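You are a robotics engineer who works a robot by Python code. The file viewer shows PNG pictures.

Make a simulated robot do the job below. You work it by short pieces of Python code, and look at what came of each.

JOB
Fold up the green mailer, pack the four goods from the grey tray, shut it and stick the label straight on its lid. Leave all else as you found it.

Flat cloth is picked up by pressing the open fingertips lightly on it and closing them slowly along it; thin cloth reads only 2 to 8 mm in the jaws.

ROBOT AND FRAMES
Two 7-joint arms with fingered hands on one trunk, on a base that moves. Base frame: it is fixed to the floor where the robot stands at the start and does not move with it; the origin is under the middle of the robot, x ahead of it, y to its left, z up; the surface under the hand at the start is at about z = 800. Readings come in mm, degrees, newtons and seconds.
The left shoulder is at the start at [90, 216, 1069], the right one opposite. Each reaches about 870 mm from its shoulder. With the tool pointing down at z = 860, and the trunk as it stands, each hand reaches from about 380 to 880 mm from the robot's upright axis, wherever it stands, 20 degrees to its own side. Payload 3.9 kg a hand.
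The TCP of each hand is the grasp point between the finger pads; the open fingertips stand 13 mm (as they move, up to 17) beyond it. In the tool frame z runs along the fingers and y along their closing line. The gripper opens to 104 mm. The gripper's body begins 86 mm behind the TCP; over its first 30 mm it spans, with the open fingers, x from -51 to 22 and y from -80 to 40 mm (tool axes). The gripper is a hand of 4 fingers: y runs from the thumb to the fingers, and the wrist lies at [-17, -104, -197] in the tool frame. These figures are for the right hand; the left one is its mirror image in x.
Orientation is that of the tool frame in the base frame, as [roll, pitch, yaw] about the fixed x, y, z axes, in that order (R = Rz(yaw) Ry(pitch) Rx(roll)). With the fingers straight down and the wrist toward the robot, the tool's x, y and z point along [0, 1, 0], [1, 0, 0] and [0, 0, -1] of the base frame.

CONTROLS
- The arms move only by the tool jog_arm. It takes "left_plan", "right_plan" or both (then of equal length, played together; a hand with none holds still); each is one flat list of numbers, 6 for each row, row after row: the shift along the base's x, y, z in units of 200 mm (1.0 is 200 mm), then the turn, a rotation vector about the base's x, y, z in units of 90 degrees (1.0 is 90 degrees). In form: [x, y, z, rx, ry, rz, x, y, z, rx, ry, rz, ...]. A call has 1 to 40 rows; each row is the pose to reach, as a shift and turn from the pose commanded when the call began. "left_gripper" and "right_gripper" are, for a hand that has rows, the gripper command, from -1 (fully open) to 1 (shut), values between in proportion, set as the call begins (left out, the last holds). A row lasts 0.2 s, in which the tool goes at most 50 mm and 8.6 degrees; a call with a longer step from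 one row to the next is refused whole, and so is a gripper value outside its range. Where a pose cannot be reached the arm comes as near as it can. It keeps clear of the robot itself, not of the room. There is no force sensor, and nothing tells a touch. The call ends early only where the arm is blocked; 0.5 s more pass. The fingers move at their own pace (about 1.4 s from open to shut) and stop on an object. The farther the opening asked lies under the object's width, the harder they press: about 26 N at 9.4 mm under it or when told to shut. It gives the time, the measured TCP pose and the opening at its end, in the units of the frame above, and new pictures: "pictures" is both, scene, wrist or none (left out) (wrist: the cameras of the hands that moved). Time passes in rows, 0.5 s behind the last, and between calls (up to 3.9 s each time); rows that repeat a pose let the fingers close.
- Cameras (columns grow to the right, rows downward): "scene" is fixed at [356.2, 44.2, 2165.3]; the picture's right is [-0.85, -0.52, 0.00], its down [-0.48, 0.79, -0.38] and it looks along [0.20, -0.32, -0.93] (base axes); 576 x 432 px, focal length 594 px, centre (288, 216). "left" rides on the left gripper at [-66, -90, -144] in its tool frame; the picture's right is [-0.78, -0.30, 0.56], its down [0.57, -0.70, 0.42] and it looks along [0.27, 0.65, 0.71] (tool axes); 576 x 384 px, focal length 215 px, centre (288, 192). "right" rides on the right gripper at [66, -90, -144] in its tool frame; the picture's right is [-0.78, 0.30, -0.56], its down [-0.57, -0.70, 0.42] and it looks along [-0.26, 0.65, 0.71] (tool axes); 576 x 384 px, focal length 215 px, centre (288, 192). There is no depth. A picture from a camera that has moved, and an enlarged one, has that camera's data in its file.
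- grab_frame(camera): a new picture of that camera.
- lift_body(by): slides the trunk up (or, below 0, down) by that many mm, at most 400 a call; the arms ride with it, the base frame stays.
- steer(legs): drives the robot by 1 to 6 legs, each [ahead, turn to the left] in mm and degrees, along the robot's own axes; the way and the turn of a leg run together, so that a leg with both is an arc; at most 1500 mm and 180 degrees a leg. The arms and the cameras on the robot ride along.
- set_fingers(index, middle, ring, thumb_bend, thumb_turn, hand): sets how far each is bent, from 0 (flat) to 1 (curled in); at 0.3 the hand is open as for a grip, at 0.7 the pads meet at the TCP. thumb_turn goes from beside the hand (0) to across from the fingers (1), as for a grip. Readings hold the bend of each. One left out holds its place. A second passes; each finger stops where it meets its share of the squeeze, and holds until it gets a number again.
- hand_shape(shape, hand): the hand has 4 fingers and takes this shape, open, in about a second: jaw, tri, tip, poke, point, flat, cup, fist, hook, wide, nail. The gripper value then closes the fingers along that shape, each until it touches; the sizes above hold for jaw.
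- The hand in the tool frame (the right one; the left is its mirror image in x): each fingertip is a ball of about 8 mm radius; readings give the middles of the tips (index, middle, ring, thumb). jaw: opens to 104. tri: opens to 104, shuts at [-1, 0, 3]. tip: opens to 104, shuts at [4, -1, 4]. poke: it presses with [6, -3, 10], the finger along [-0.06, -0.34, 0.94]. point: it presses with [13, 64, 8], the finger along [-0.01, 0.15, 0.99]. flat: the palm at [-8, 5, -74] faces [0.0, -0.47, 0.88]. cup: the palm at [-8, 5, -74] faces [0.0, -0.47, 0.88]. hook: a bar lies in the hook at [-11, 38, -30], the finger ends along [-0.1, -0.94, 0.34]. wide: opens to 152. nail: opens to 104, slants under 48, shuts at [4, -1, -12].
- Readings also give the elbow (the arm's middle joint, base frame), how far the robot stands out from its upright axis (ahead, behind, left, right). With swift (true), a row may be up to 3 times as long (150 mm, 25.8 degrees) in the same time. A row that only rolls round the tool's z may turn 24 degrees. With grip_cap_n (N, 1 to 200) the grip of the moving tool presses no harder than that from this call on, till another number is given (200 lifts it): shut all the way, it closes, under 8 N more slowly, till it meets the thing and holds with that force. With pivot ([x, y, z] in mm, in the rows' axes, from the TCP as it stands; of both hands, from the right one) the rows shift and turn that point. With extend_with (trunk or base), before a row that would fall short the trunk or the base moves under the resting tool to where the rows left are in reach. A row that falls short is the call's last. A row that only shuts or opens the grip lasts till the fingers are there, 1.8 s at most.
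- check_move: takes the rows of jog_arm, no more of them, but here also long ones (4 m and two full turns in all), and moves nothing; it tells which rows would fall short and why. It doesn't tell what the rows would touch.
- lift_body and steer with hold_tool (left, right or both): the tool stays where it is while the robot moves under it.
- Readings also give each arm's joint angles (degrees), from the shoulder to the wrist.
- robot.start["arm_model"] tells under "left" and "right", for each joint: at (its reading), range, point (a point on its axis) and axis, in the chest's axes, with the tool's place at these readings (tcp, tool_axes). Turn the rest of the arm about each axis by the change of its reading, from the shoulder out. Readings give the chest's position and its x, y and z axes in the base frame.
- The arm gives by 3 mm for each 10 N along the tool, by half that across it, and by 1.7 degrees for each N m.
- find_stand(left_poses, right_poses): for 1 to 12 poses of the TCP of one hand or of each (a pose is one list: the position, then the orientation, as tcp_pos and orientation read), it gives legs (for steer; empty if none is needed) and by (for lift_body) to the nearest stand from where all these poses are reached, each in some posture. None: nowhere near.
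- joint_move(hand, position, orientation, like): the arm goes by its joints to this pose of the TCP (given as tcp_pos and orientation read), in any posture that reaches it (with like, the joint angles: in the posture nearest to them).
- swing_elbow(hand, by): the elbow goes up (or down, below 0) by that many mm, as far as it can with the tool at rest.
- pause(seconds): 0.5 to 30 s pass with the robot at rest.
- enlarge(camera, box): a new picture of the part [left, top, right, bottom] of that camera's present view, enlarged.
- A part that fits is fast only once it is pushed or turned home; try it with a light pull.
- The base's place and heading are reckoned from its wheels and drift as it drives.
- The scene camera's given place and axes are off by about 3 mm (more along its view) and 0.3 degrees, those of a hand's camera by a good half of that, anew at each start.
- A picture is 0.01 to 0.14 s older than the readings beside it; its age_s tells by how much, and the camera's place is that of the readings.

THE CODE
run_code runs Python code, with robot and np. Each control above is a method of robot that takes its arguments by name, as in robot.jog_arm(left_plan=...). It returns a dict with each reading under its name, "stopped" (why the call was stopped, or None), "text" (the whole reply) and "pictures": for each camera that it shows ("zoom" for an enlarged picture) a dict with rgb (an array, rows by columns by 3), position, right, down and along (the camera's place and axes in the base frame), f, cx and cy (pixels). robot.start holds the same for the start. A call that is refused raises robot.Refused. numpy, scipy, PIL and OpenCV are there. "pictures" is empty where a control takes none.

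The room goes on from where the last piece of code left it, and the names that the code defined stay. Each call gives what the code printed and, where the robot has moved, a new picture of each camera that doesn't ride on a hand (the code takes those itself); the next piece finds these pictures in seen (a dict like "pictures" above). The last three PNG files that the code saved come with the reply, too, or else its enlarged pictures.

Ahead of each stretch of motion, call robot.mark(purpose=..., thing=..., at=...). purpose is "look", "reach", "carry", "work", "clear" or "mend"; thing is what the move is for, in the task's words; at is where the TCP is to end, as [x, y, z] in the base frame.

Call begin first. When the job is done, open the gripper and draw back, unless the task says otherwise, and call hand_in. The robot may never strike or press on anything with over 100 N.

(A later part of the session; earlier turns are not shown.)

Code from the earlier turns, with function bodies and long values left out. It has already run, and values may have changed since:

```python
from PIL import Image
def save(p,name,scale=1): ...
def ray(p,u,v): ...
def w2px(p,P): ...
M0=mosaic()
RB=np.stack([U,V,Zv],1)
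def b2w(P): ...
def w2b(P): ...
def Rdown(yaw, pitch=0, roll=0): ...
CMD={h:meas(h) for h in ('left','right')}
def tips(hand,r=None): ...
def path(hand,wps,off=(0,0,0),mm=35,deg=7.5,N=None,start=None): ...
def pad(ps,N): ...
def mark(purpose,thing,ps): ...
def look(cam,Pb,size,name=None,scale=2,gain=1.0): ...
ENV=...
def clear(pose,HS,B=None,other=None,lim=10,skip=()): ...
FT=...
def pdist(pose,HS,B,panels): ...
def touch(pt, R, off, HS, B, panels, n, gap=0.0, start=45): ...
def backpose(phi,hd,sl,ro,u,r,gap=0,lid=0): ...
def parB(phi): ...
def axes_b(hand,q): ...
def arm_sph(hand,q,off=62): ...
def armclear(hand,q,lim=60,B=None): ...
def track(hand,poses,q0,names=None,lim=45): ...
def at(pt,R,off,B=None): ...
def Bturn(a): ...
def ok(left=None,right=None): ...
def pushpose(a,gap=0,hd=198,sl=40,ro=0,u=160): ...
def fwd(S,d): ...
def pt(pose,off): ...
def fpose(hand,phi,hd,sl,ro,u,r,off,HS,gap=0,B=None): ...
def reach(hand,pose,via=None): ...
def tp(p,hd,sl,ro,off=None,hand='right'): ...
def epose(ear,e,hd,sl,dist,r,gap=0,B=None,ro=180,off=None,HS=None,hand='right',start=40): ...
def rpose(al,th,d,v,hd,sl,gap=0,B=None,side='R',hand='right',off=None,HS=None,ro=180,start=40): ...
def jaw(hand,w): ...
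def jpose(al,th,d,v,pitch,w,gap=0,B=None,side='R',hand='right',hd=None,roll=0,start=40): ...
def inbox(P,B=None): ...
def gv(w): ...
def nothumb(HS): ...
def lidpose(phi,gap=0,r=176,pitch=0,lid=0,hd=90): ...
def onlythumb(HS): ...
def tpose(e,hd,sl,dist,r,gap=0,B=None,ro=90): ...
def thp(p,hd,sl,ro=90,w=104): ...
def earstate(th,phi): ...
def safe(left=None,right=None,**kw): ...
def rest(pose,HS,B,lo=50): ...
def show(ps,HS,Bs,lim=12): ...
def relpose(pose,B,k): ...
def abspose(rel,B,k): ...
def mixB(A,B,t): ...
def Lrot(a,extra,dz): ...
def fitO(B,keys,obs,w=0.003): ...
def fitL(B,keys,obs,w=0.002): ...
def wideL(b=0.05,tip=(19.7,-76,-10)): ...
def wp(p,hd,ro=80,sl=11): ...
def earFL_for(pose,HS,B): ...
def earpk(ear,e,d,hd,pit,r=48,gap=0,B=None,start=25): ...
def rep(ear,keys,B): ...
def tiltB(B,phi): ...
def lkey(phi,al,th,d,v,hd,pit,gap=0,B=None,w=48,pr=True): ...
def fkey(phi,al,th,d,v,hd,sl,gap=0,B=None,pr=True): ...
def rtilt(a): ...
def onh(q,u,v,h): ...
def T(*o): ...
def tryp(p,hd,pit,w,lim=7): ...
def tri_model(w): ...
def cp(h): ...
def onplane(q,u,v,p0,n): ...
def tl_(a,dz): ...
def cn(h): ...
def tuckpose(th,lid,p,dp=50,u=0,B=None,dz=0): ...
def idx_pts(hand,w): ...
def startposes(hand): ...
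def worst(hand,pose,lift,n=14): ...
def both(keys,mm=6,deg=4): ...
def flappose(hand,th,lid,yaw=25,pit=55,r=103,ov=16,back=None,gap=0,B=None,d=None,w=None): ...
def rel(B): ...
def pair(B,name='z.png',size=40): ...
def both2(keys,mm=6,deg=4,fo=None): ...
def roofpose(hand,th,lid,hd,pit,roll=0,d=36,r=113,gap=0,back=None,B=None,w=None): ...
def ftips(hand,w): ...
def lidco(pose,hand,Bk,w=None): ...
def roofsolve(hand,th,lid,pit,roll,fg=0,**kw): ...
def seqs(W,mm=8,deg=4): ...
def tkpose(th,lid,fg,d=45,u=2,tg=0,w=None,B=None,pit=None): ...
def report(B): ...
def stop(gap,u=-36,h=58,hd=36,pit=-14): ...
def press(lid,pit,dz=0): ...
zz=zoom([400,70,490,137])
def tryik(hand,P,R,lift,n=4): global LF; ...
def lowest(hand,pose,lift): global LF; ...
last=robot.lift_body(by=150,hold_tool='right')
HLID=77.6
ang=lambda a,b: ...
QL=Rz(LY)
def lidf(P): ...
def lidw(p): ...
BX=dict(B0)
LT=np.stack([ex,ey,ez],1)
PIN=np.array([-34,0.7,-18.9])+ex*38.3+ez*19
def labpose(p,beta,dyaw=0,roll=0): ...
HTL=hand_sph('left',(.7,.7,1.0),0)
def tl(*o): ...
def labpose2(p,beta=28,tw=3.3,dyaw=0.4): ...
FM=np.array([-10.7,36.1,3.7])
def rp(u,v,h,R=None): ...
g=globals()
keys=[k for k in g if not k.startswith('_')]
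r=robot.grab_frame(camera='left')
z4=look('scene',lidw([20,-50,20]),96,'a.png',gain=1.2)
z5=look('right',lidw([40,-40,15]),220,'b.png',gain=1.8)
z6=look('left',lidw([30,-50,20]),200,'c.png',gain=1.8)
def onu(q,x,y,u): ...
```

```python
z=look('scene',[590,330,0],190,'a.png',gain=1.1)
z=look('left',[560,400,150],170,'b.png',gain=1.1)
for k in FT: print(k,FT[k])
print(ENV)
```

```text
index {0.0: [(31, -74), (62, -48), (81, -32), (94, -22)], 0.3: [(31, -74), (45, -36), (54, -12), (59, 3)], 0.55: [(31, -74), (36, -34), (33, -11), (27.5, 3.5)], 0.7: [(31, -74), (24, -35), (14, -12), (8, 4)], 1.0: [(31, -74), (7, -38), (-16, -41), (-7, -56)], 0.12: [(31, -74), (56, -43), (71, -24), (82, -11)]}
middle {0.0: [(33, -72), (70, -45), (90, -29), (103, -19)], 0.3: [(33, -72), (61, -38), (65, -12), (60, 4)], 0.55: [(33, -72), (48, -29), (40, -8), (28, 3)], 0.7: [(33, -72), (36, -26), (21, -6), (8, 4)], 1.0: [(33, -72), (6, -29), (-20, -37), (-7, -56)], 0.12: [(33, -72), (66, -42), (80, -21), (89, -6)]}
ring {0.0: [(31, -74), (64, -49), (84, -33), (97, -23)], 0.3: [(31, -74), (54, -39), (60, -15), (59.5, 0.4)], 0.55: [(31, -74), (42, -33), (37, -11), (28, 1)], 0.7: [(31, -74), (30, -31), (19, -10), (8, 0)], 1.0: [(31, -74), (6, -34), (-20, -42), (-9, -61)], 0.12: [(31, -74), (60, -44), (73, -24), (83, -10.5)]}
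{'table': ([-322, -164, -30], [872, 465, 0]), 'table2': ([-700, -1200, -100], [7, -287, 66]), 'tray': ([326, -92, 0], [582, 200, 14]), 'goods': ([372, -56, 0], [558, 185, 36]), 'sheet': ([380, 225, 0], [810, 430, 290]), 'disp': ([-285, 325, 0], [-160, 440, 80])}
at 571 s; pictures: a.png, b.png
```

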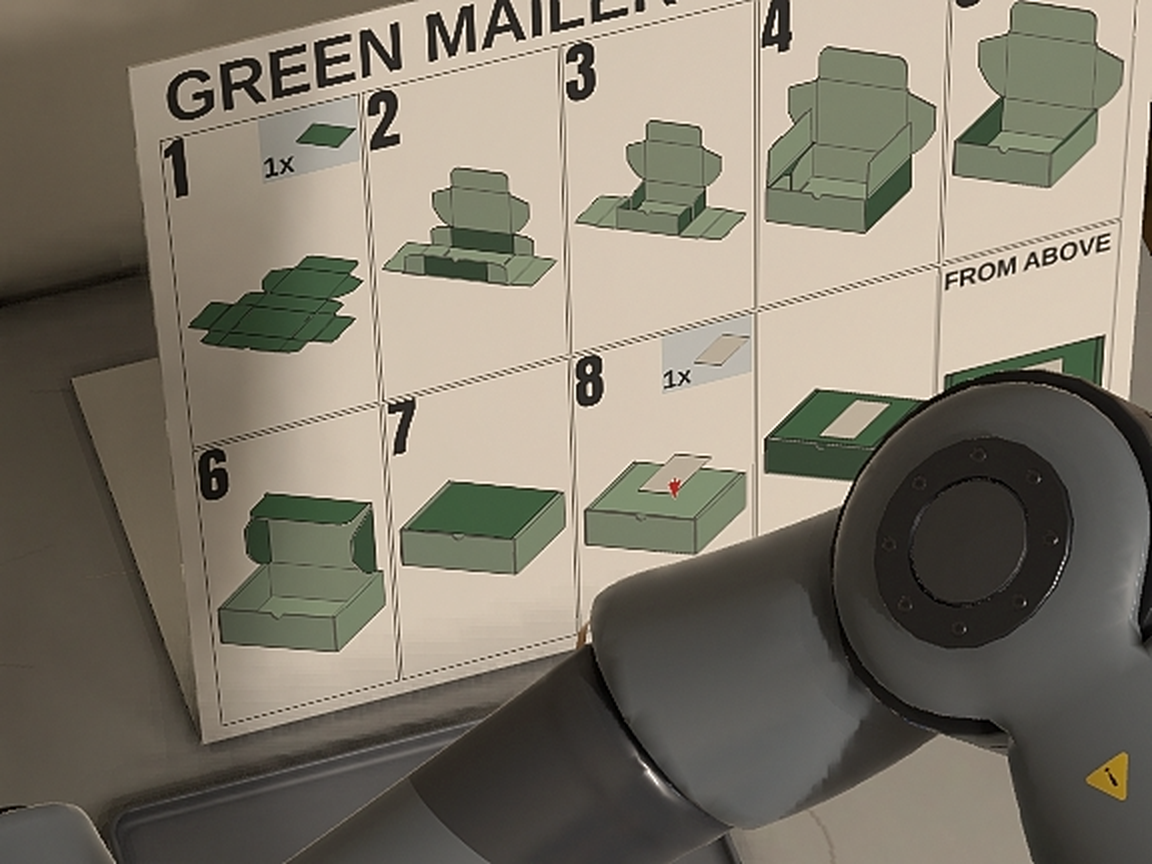

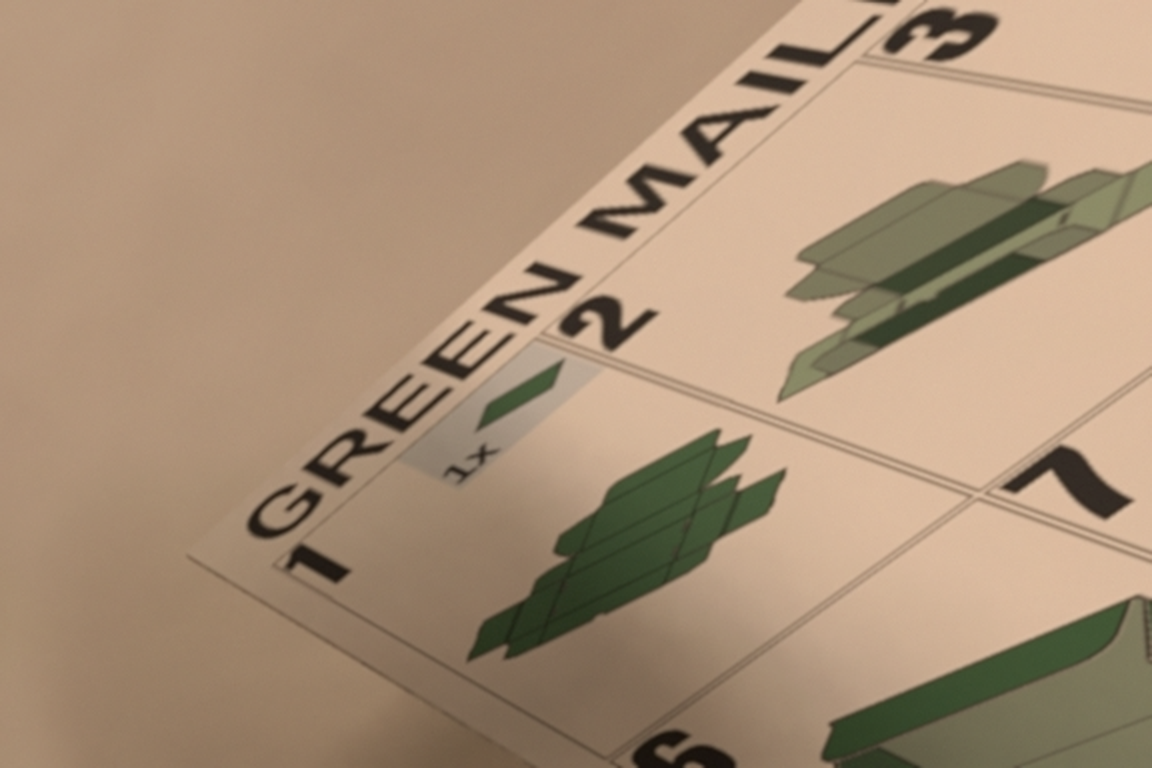

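```python
import glob
print([(f,Image.open(f).size) for f in glob.glob('*.png')][:80])
cands=[k for k,v in globals().items() if isinstance(v,dict) and 'rgb' in v]
Ps=b2w([760,300,80])
out=[]
for k in cands:
    q=globals()[k]
    try:
        c=w2px(q,Ps); H,W=q['rgb'].shape[:2]
        d=(Ps-np.array(q['position']))@np.array(q['along'])
        if 0<c[0]<W and 0<c[1]<H and d>0: out.append((round(q['f']/d,2),k,c.round().tolist()))
    except Exception as e: pass
print(sorted(out,reverse=True)[:10])
```

```text
[('l1.png', (1152, 768)), ('zlab.png', (1152, 768)), ('or.png', (1152, 768)), ('r.png', (1152, 768)), ('t.png', (450, 930)), ('l2.png', (1152, 768)), ('ol.png', (1152, 768)), ('a.png', (1152, 864)), ('z4a.png', (1152, 768)), ('os.png', (1152, 864)), ('c.png', (1152, 768)), ('s.png', (1152, 864)), ('z3.png', (1152, 768)), ('z1.png', (1152, 864)), ('l0.png', (1152, 768)), ('l.png', (1152, 768)), ('z.png', (1152, 768)), ('z4.png', (1152, 768)), ('zr.png', (1152, 768)), ('r2.png', (1152, 768)), ('z2.png', (1152, 768)), ('zl.png', (1152, 768)), ('b.png', (1152, 768))]
[(np.float64(2.48), 'zz', [427.0, 50.0]), (np.float64(1.55), 'M1', [1867.0, 310.0]), (np.float64(1.55), 'M0', [1867.0, 310.0]), (np.float64(0.39), 'qs', [467.0, 78.0])]
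at 571 s; pictures: none, as the robot has not moved
```

```python
save(zz,'a.png',2)
c=w2px(M0,b2w([740,290,80])).astype(int); print(c,M0['rgb'].shape)
Image.fromarray(M0['rgb'][max(c[1]-150,0):c[1]+150,c[0]-220:c[0]+180]).resize((1200,900),Image.LANCZOS).save('b.png')
```

```text
[1843  329] (1728, 2304, 3)
at 571 s; pictures: a.png, b.png
```

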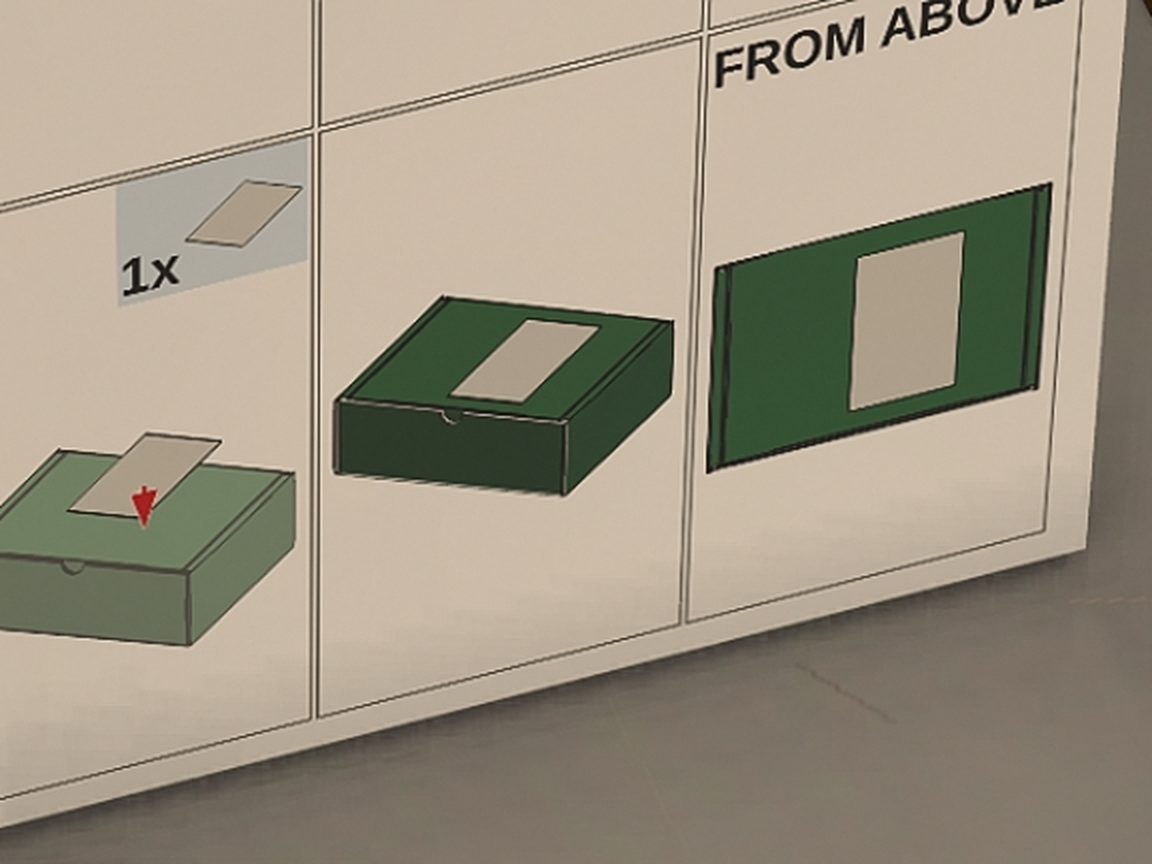

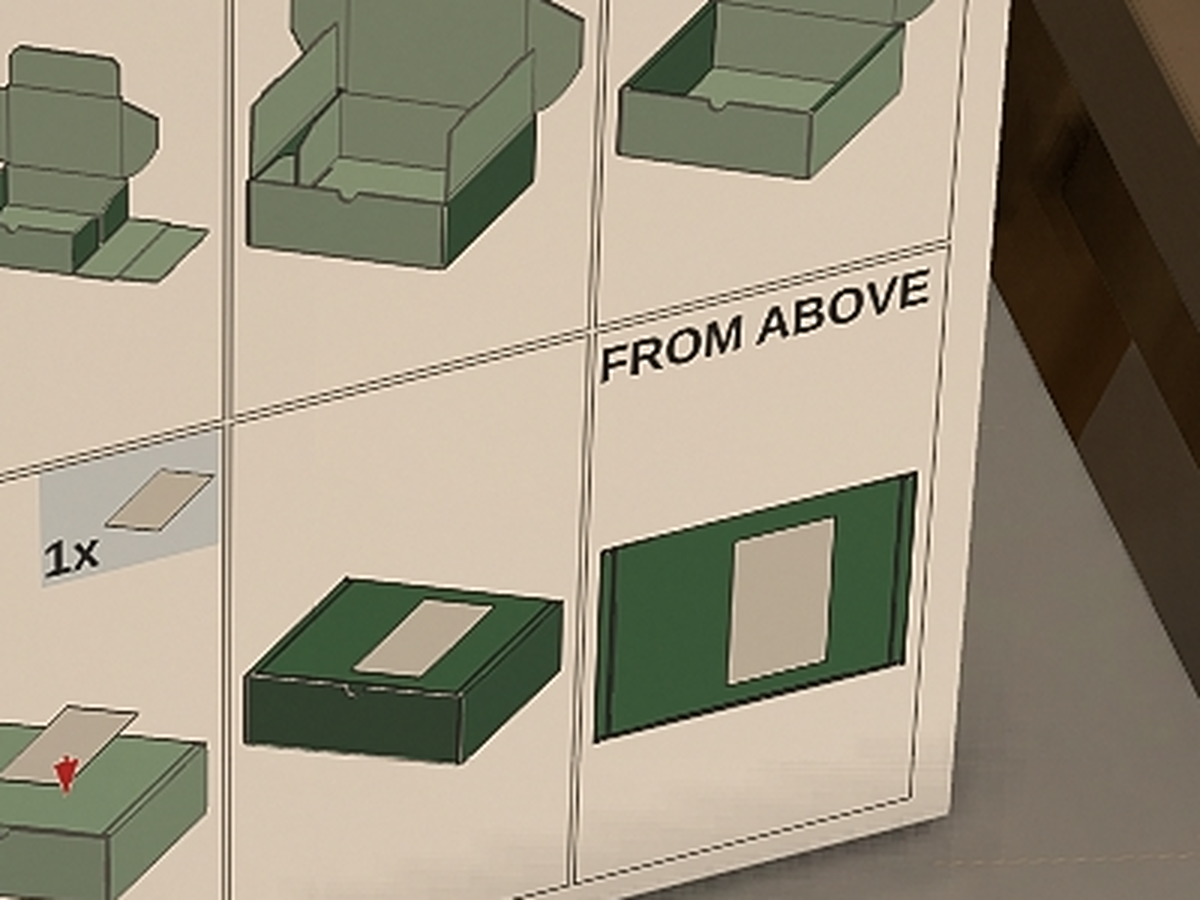

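```python
P,R=CMD['right']
pr=[(P+np.array([0,0,h]),R) for h in (4,10,17,24)]
pl=[CMD['left']]*4
robot.mark(purpose='mend',thing='label',at=[float(x) for x in b2w(CMD['left'][0])])
safe(left=pl,right=pr,lg=1)
print('L tips lidf',[lidf(t).round(1).tolist() for t in tips('left')])
print('R tips lidf',[lidf(t).round(1).tolist() for t in tips('right')])
z4=look('scene',lidw([10,-20,0]),130,'a.png',gain=1.2)
z5=look('right',lidw([40,-40,15]),220,'b.png',gain=1.8)
z6=look('left',lidw([30,-50,20]),200,'c.png',gain=1.8)
```

```text
["left joints allow a turn about the tool's z of: [120.0, -70.0]", "right joints allow a turn about the tool's z of: [0.0, 0.0]"]
left tcp [ 148.5 -100.7  121.8] err [0.4 0.7 2. ] rot 0.4 w 3.0 q [-29.  17. -50. 107.  56.  59. -66.] elb [  18. -573.  283.]
   tips [[153.8, -94.9, 122.2], [136.6, -100.1, 125.6], [136.3, -165.6, 144.8], [148.9, -103.3, 114.2]] tool [[-6.6, 2.4, 3.5], [11.5, 4.6, 1.9], [29.7, -5.9, -63.0], [0.0, -8.0, 0.9]] bend [0.71, 0.71, 1.0, 0.67, 1.0]
right tcp [175.6   5.6 119.8] err [ 0.3 -1.7  1.7] rot 1.0 w 56.0 q [  92.   30. -117.   98.   83.  -24.   19.] elb [483. -59. 566.]
   tips [[139.6, 1.9, 107.1], [144.8, 22.1, 106.4], [147.7, 43.9, 108.0], [210.2, -0.4, 126.2]] tool [[9.8, 36.8, 3.8], [-11.0, 35.5, 4.0], [-32.9, 36.1, 1.3], [-0.4, -35.6, 2.8]] bend [0.48, 0.49, 0.49, 0.49, 1.0]
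L tips lidf [[23.1, -76.3, 44.6], [5.5, -80.3, 48.0], [1.0, -145.6, 67.2], [17.6, -84.3, 36.6]]
R tips lidf [[15.4, 21.3, 29.5], [21.9, 41.1, 28.8], [26.2, 62.7, 30.4], [85.6, 14.4, 48.6]]
at 573 s; pictures: scene, a.png, b.png, c.png
```

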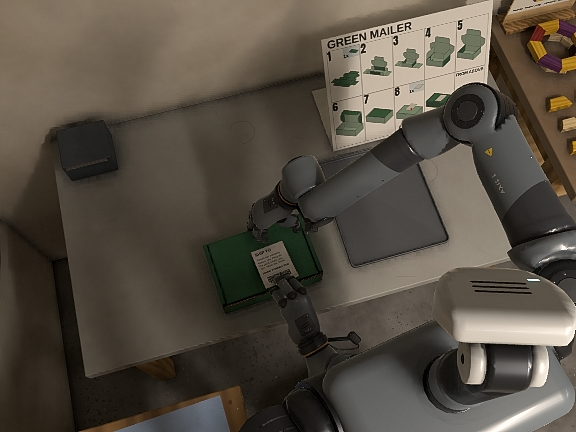

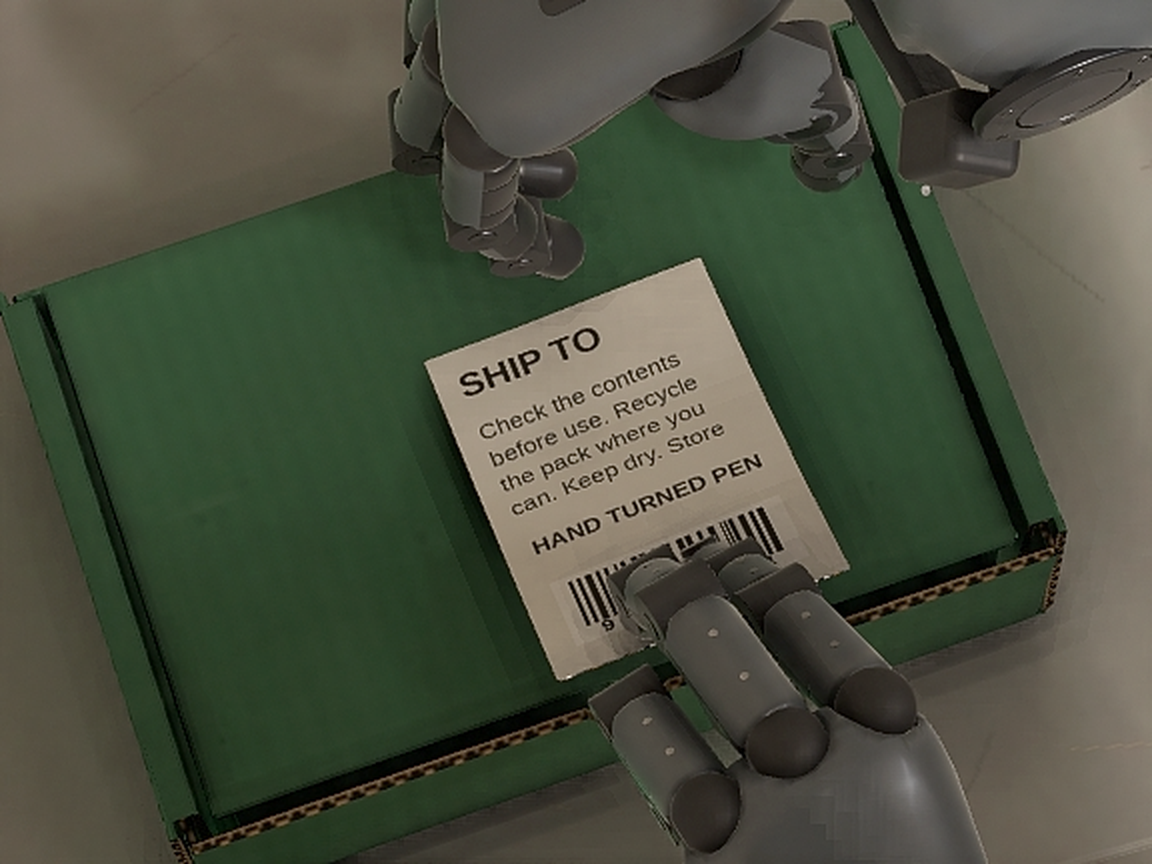

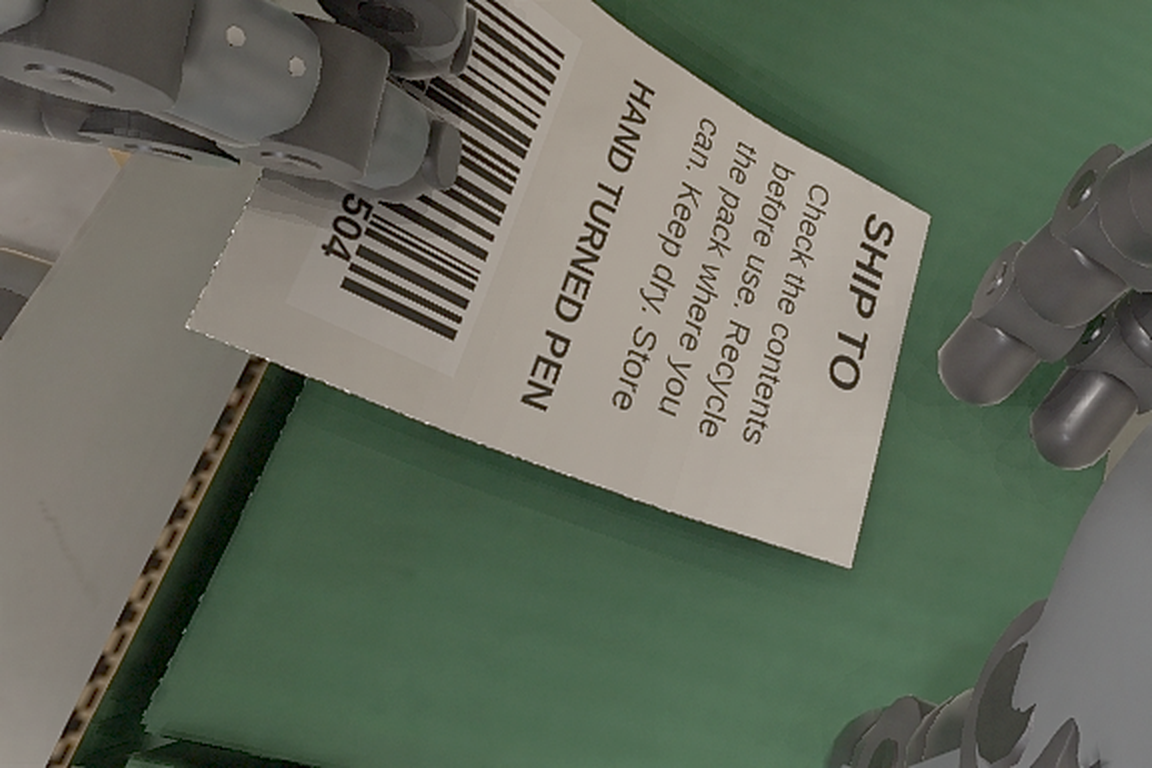

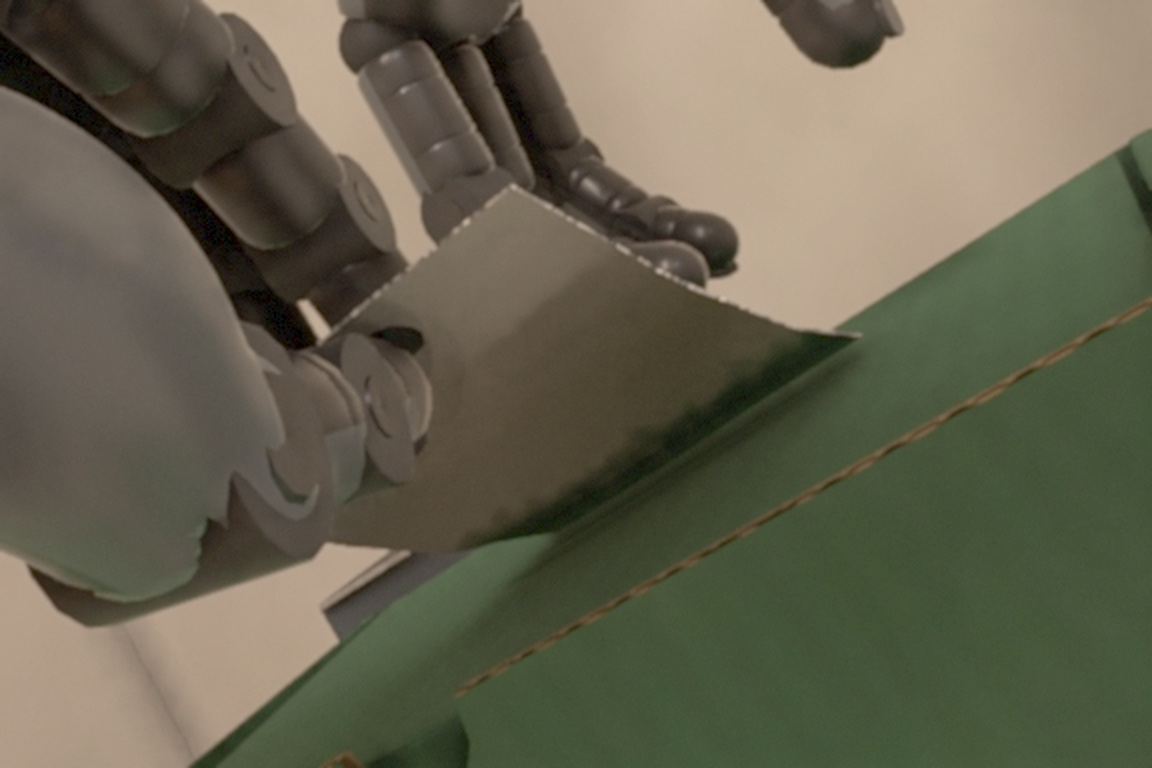

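```python
print('front R',tl((z5,187,326),(z6,514,184),(z4,848,570)))
print('far R',tl((z5,852,568),(z6,860,336),(z4,699,258)))
print('far L',tl((z5,931,215),(z4,425,363)))
def oh(q,x,y,h=0): return lidf(onh(q,x/2,y/2,HLID+h)).round(1)
A,B_=oh(z4,425,363),oh(z4,699,258); print('far edge scene',A,B_,np.degrees(np.arctan2(*(B_-A)[[1,0]])))
A,B_=oh(z5,931,215),oh(z5,852,568); print('far edge rightcam',A,B_,np.degrees(np.arctan2(*(B_-A)[[1,0]])))
print('lid',oh(z4,47,293),oh(z4,213,817),oh(z4,1015,538),oh(z4,831,24))
print('front L',oh(z4,557,680,45),oh(z4,848,570,47))
print([j['range'] for j in robot.start['arm_model']['right']['joints']] if 'joints' in robot.start['arm_model']['right'] else robot.start['arm_model']['right'])
```

```text
front R (array([ 56.6, -87.5,  45.3]), [8.3, 1.5, 3.9])
far R (array([54., 17., -1.]), [5.1, 1.6, 3.9])
far L (array([-20.5,  12.3,   4.5]), [3.0, 2.2])
far edge scene [-20.2  12.5   0. ] [55.9 15.9  0. ] 2.558162763743367
far edge rightcam [-23.2  14.8   0. ] [52.6 17.8  0. ] 2.266460084316067
lid [-106.6   63.5    0. ] [-107.4  -83.     0. ] [106.5 -82.4   0. ] [110.6  66.2   0. ]
front L [-17.7 -90.6  45. ] [ 58.1 -88.8  47. ]
{'at': [-11.26, 81.77, 32.02, 127.36, 77.67, -79.61, 30.35], 'range': [[-66.0, 170.0], [-23.0, 147.0], [-147.0, 147.0], [2.0, 144.0], [-164.0, 164.0], [-115.0, 115.0], [-172.0, 172.0]], 'point': [[69.8, -153.4, 0.1], [65.8, -222.8, 0.5], [58.6, -308.5, -11.2], [69.1, -512.1, -28.0], [169.6, -483.5, 15.3], [376.7, -421.2, 119.0], [409.8, -421.2, 75.1]], 'axis': [[0.0, -0.9553, 0.2956], [-0.9808, 0.0577, 0.1864], [-0.0838, -0.9873, -0.1352], [-0.3707, -0.0951, 0.9239], [0.786, 0.4978, 0.3666], [0.4042, -0.8625, 0.3046], [0.6019, 0.0, -0.7986]], 'slides': [False, False, False, False, False, False, False], 'tcp': [481.1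, -404.4, -77.5], 'tool_axes': [[-0.0008, 1.0, -0.0005], [1.0, 0.0008, 0.0001], [0.0001, -0.0005, -1.0]]}
at 573 s; pictures: none, as the robot has not moved
```

```python
FO=np.array([[12,59,3.],[-11,60,4],[-35,60,0],[0,-60,1]])
def rq(u,v,h,R): return (lidw([u,v,h+8.3])-R@FO[1],R)
HJ=jaw('right',104)[0]
BN=dict(BX); print(BX)
for yaw in (165,172,180):
  for pit in (12,18):
    R=QL@Rdown(yaw,pit,3.5)
    p=rq(20,20,0,R)
    print(yaw,pit,[lidf(p[0]+R@f).round(1).tolist() for f in FO])
    ps=path('right',[rq(55,35,50,R),rq(20,20,10,R),p])
    print('   ',len(ps),ok(None,ps))
    track('right',[p],last['right_joint angles'])
```

```text
{'front': np.float64(85.91561606473958), 'back': 90, 'lid': 90, 'tuck': 88, 'earFR': 90, 'earBR': 90, 'dustR': 88, 'outR': 90, 'strR': 90, 'inR': 90, 'earFL': 90, 'earBL': 90, 'dustL': 88, 'outL': 90, 'strL': 90, 'inL': 90, 'x': np.float64(125.83965590211088), 'y': np.float64(-22.375684565376847), 'z': 1.5, 'yaw': np.float64(3.7991660908214264), 'pitch': 0, 'roll': 0}
165 12 [[15.2, -2.4, 10.5], [20.0, 20.0, 8.3], [27.1, 43.2, 10.7], [130.8, -22.4, -13.0]]
    6 every row is in reach
0 0.0 [ 44.  48. -84. 105.  51. -18.   5.] elb [ 637. -149.  399.] wr [346. -23. 247.] {}
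165 18 [[15.3, -2.5, 10.3], [20.0, 20.0, 8.3], [27.5, 43.0, 10.6], [127.8, -22.4, -25.2]]
    7 every row is in reach
0 0.0 [ 38.  47. -80. 104.  56. -12.  -5.] elb [ 644. -166.  383.] wr [361. -27. 225.] {}
172 12 [[18.0, -2.9, 10.5], [20.0, 20.0, 8.3], [24.2, 43.8, 10.7], [135.1, -8.6, -13.0]]
    6 every row is in reach
0 0.0 [ 42.  46. -76. 103.  76. -26. -24.] elb [ 631. -151.  390.] wr [347.   2. 247.] {}
172 18 [[18.1, -2.9, 10.3], [20.0, 20.0, 8.3], [24.6, 43.8, 10.6], [132.1, -9.0, -25.2]]
    7 every row is in reach
0 0.0 [ 49.  46. -95.  87. -12.  14.  68.] elb [ 624. -133.  411.] wr [363.  -1. 225.] {}
180 12 [[21.2, -2.9, 10.5], [20.0, 20.0, 8.3], [20.8, 44.2, 10.7], [138.0, 7.7, -13.0]]
    6 every row is in reach
0 0.1 [  66.   43. -112.   86.    0.   18.   64.] elb [587. -91. 466.] wr [345.  30. 247.] {}
180 18 [[21.3, -2.9, 10.3], [20.0, 20.0, 8.3], [21.2, 44.2, 10.6], [135.1, 6.9, -25.2]]
    7 every row is in reach
0 0.1 [  58.   44. -104.   83.   -1.   23.   59.] elb [ 602. -109.  434.] wr [361.  30. 225.] {}
at 573 s; pictures: scene
```

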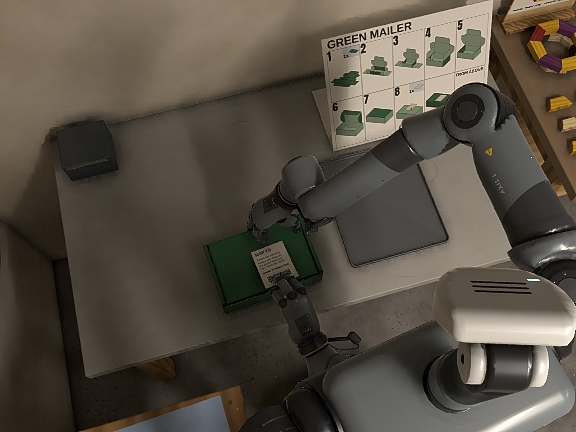

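```python
RP=QL@Rdown(170,12,3.5)
wl=[labpose2(p,dyaw=d) for p,d in [((15.3,-71,52),0.4),((15.1,-60,66),0),((14.8,-44,73),-1),((14.5,-29,68),-2),((14.5,-37.3,50),-2),((14.5,-42.9,39),-2),((14.5,-46.3,27),-2)]]
pl=path('left',wl,mm=12)
pr=path('right',[rq(45,42,48,QL@Rdown(167,-4,2.5)),rq(66,36,45,RP)],mm=14,deg=5)
print(len(pl),len(pr))
BN=dict(BX); c=lidw([0.3,-9,0]); BN['x'],BN['y']=c[0],c[1]
N=max(len(pl),len(pr))
for a,b in zip(pad(pl,N),pad(pr,N)):
    print(lidf(a[0]+a[1]@PIN).round(),[lidf(b[0]+b[1]@f).round().tolist() for f in FO[[0,3]]],clear(b,HJ,BN,(a,HTL),lim=8),clear(a,HTL,BN,lim=8))
print(ok(pl,pr))
```

```text
10 8
[ 15. -72.  49.] [[4.0, 25.0, 32.0], [120.0, 8.0, 57.0]] {} {}
[ 15. -66.  58.] [[15.0, 23.0, 39.0], [131.0, 7.0, 60.0]] {} {}
[ 15. -59.  66.] [[25.0, 22.0, 47.0], [143.0, 6.0, 64.0]] {} {}
[ 15. -49.  71.] [[36.0, 20.0, 55.0], [154.0, 5.0, 67.0]] {} {}
[ 15. -39.  71.] [[44.0, 18.0, 58.0], [163.0, 5.0, 62.0]] {} {}
[ 15. -29.  67.] [[50.0, 17.0, 57.0], [169.0, 4.0, 52.0]] {} {}
[ 15. -34.  57.] [[56.0, 15.0, 56.0], [175.0, 4.0, 42.0]] {} {}
[ 15. -39.  47.] [[63.0, 13.0, 55.0], [180.0, 3.0, 32.0]] {} {}
[ 15. -43.  38.] [[63.0, 13.0, 55.0], [180.0, 3.0, 32.0]] {} {}
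[ 14. -46.  27.] [[63.0, 13.0, 55.0], [180.0, 3.0, 32.0]] {} {}
every row is in reach
at 573 s; pictures: scene
```

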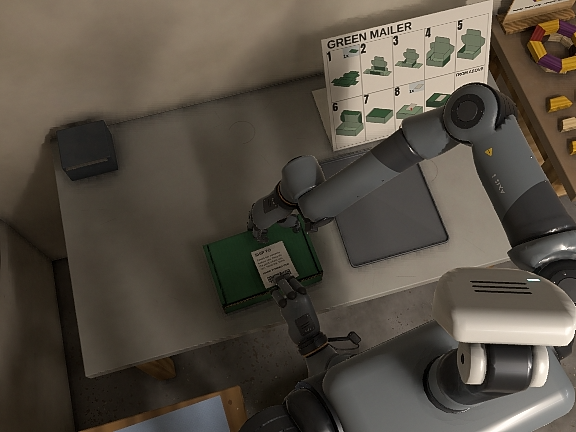

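```python
mark('mend','label',pl)
safe(left=pl,right=pr,rg=-1)
print('L tips lidf',[lidf(t).round(1).tolist() for t in tips('left')])
print('R tips lidf',[lidf(t).round(1).tolist() for t in tips('right')])
z4=look('scene',lidw([10,-10,0]),130,'a.png',gain=1.2)
z5=look('right',lidw([30,-10,10]),220,'b.png',gain=1.8)
z6=look('left',lidw([30,-20,10]),200,'c.png',gain=1.8)
```

```text
["left joints allow a turn about the tool's z of: [280.0, -70.0]", "right joints allow a turn about the tool's z of: [0.0, -220.0]"]
left tcp [144.9 -70.  110.4] err [-0.1  0.9  2.6] rot 0.5 w 3.0 q [-24.  17. -49. 103.  57.  56. -64.] elb [  17. -549.  277.]
   tips [[150.4, -64.4, 110.8], [133.0, -69.0, 114.2], [129.2, -135.2, 134.3], [145.2, -72.6, 102.8]] tool [[-6.6, 2.4, 3.5], [11.5, 4.6, 1.9], [31.0, -5.1, -63.9], [0.0, -8.0, 0.9]] bend [0.71, 0.71, 1.0, 0.67, 1.0]
right tcp [247.1   0.9 124.3] err [ 0.  -1.2  1.3] rot 1.0 w 103.2 q [  80.   54. -119.  110.   63.    5.   12.] elb [619. -91. 545.]
   tips [[190.9, -4.8, 132.1], [188.9, 19.4, 131.0], [193.0, 42.2, 133.3], [305.8, -6.3, 112.3]] tool [[11.9, 55.7, 3.6], [-11.9, 60.2, 4.1], [-34.9, 59.2, 0.2], [0.3, -60.3, 0.5]] bend [0.32, 0.3, 0.3, 0.34, 0.98]
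L tips lidf [[21.7, -45.6, 33.2], [4.0, -49.0, 36.6], [-4.1, -114.8, 56.7], [16.0, -53.4, 25.2]]
R tips lidf [[66.1, 11.3, 54.5], [65.6, 35.5, 53.4], [71.3, 58.0, 55.7], [180.6, 2.1, 34.7]]
at 576 s; pictures: scene, a.png, b.png, c.png
```

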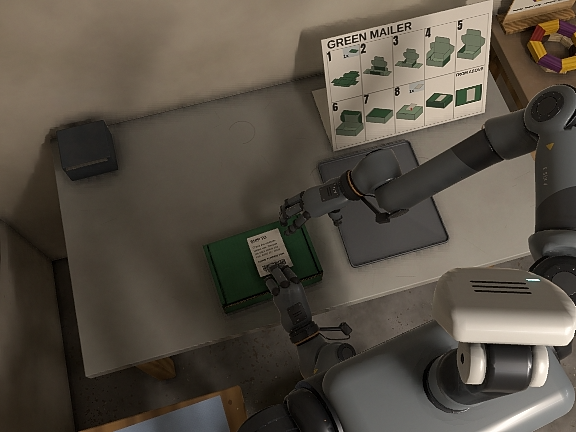

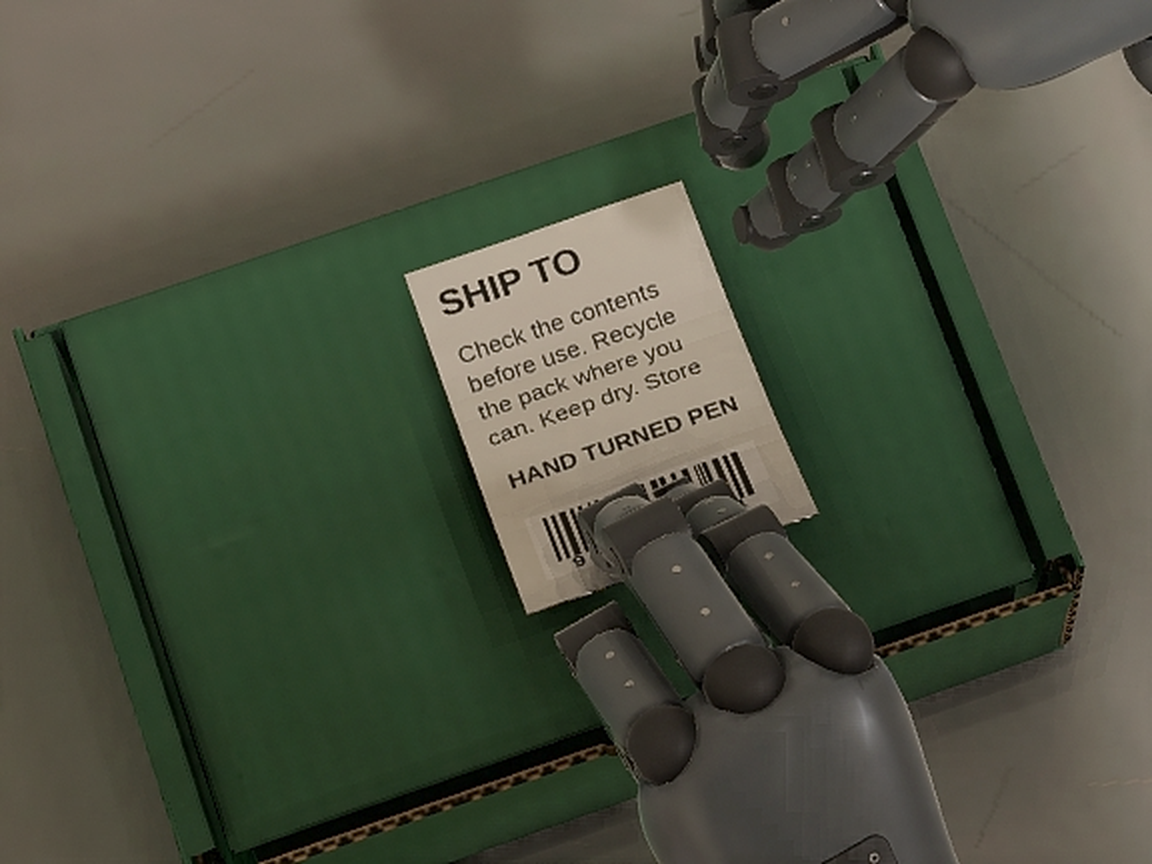

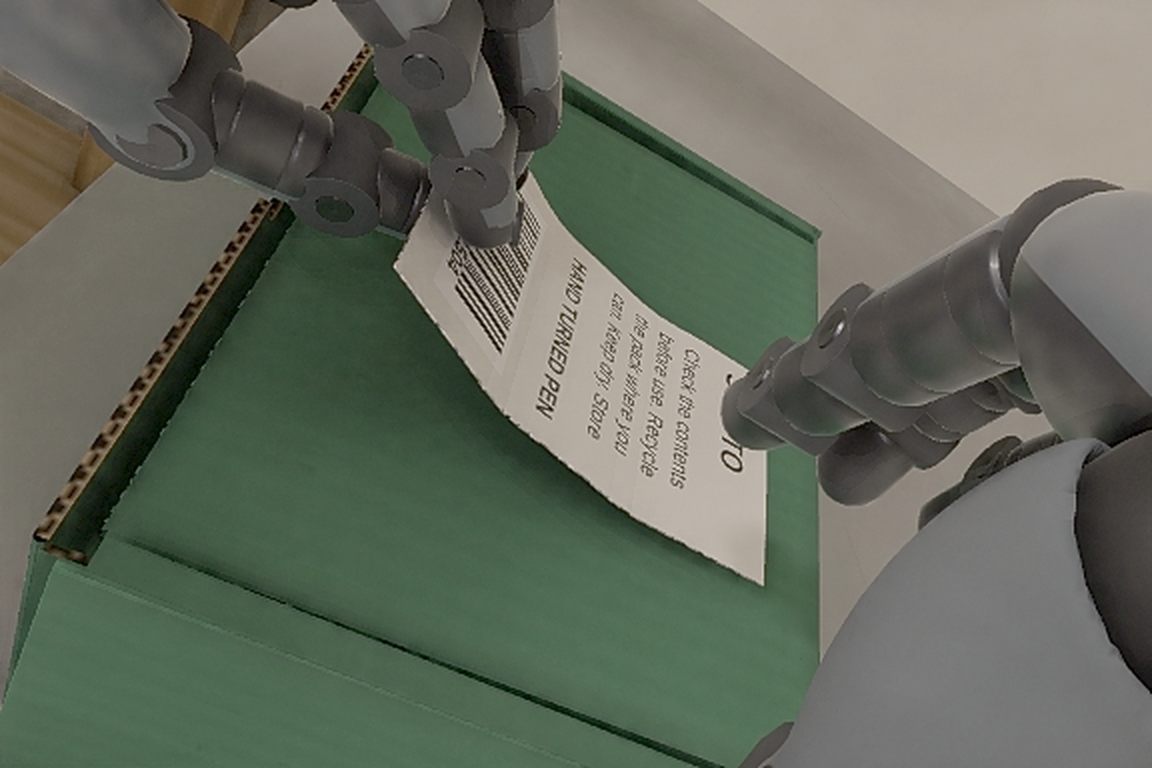

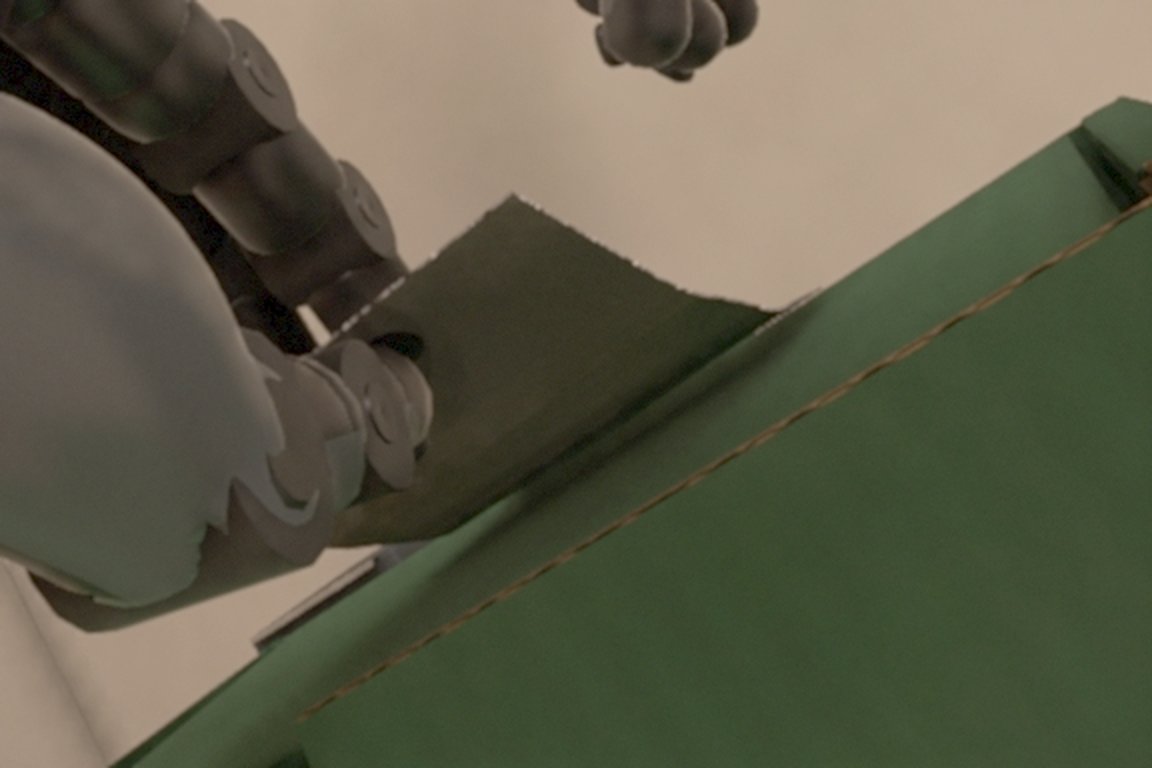

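```python
def a2(A,B): return round(float(np.degrees(np.arctan2(*(B-A)[[1,0]]))),2)
A,B_=oh(z4,404,274),oh(z4,682,181); print('far edge',A,B_,a2(A,B_))
C,D=oh(z4,64,323),oh(z4,690,116); print('hinge edge',C,D,a2(C,D))
print('lid corners',oh(z4,64,323),oh(z4,230,852),oh(z4,1032,576),oh(z4,845,64))
print('far R',tl((z5,764,584),(z4,682,181)))
print('front R',tl((z5,394,266),(z4,818,513),(z6,514,194)))
for x,y in [(394,266),(450,340),(505,413),(565,465),(632,516),(700,552),(764,584)]: print(onu(z5,x,y,58.5))
```

```text
far edge [-19.1  48.4   0. ] [57.7 48.6  0. ] 0.15
hinge edge [-106.3   65.1    0. ] [65.7 65.2  0. ] 0.03
lid corners [-106.3   65.1    0. ] [-107.5  -82.8    0. ] [106.1 -82.9   0. ] [109.2  65.4   0. ]
far R (array([57. , 46.2,  5.8]), [0.4, 0.5])
front R (array([ 54.8, -59.2,  35. ]), [4.4, 3.4, 6.5])
[ 58.5 -59.3  40. ]
[ 58.5 -44.   30.4]
[ 58.5 -27.3  19.7]
[ 58.5 -10.6  13.9]
[58.5  8.7  8.8]
[58.5 27.   7.8]
[58.5 44.9  7.3]
at 576 s; pictures: none, as the robot has not moved
```

```python
FO=np.array(last['right_fingertips']); 
RP1=QL@Rdown(172,12,0.8)
p=rq(23,39,0,RP1); print([lidf(p[0]+RP1@f).round(1).tolist() for f in FO])
pr=path('right',[rq(42,38,32,RP1),rq(25,39,14,RP1),rq(23,39,6,RP1)],mm=18)+[rq(23,39,h,RP1) for h in (2,-1.5,-5,-8,-10,-10,-10)]
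for b in pr: print(lidf(b[0]+b[1]@FO[3]).round(),clear(b,HJ,BN,(CMD['left'],HTL),lim=6,skip=('lid',)))
mark('work','label',pr)
safe(right=pr)
print('R tips lidf',[lidf(t).round(1).tolist() for t in tips('right')])
print('L tips lidf',[lidf(t).round(1).tolist() for t in tips('left')])
z4=look('scene',lidw([10,-10,0]),130,'a.png',gain=1.2)
z5=look('right',lidw([30,-10,10]),240,'b.png',gain=1.8)
z6=look('left',lidw([30,-20,10]),200,'c.png',gain=1.8)
```

```text
[[24.1, 14.8, 8.2], [23.0, 39.0, 8.3], [28.0, 61.6, 11.6], [138.7, 10.1, -13.1]]
[168.   6.  25.] {}
[156.   9.  17.] {}
[145.  10.   6.] {}
[139.  10.  -7.] {}
[139.  10. -11.] {'ringtip/back': 5}
[139.  10. -15.] {'ringtip/back': 2}
[139.  10. -18.] {'ring/back': 6, 'ringtip/back': -1}
[139.  10. -21.] {'ring/back': 3, 'ringtip/back': -4}
[139.  10. -23.] {'ring/back': 1, 'ringtip/back': -5}
[139.  10. -23.] {'ring/back': 1, 'ringtip/back': -5}
[139.  10. -23.] {'ring/back': 1, 'ringtip/back': -5}
["right joints allow a turn about the tool's z of: [0.0, -200.0]"]
right tcp [204.5   2.9  74.3] err [-0.3 -0.8  6.7] rot 1.3 w 100.5 q [  68.   45. -110.   98.   60.    3.    7.] elb [592. -95. 476.]
   tips [[145.1, -5.2, 85.5], [145.6, 17.4, 84.7], [149.0, 41.3, 87.2], [263.9, -0.6, 60.1]] tool [[11.7, 59.8, 2.4], [-10.9, 60.5, 3.2], [-34.9, 59.2, 0.2], [-0.2, -61.2, 0.4]] bend [0.31, 0.3, 0.3, 0.29, 0.98]
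R tips lidf [[20.3, 13.9, 7.9], [22.3, 36.4, 7.1], [27.3, 60.0, 9.6], [139.2, 10.6, -17.5]]
L tips lidf [[24.5, -47.9, 33.0], [6.8, -51.3, 36.4], [-1.5, -117.1, 56.5], [18.7, -55.7, 25.0]]
at 578 s; pictures: scene, a.png, b.png, c.png
```

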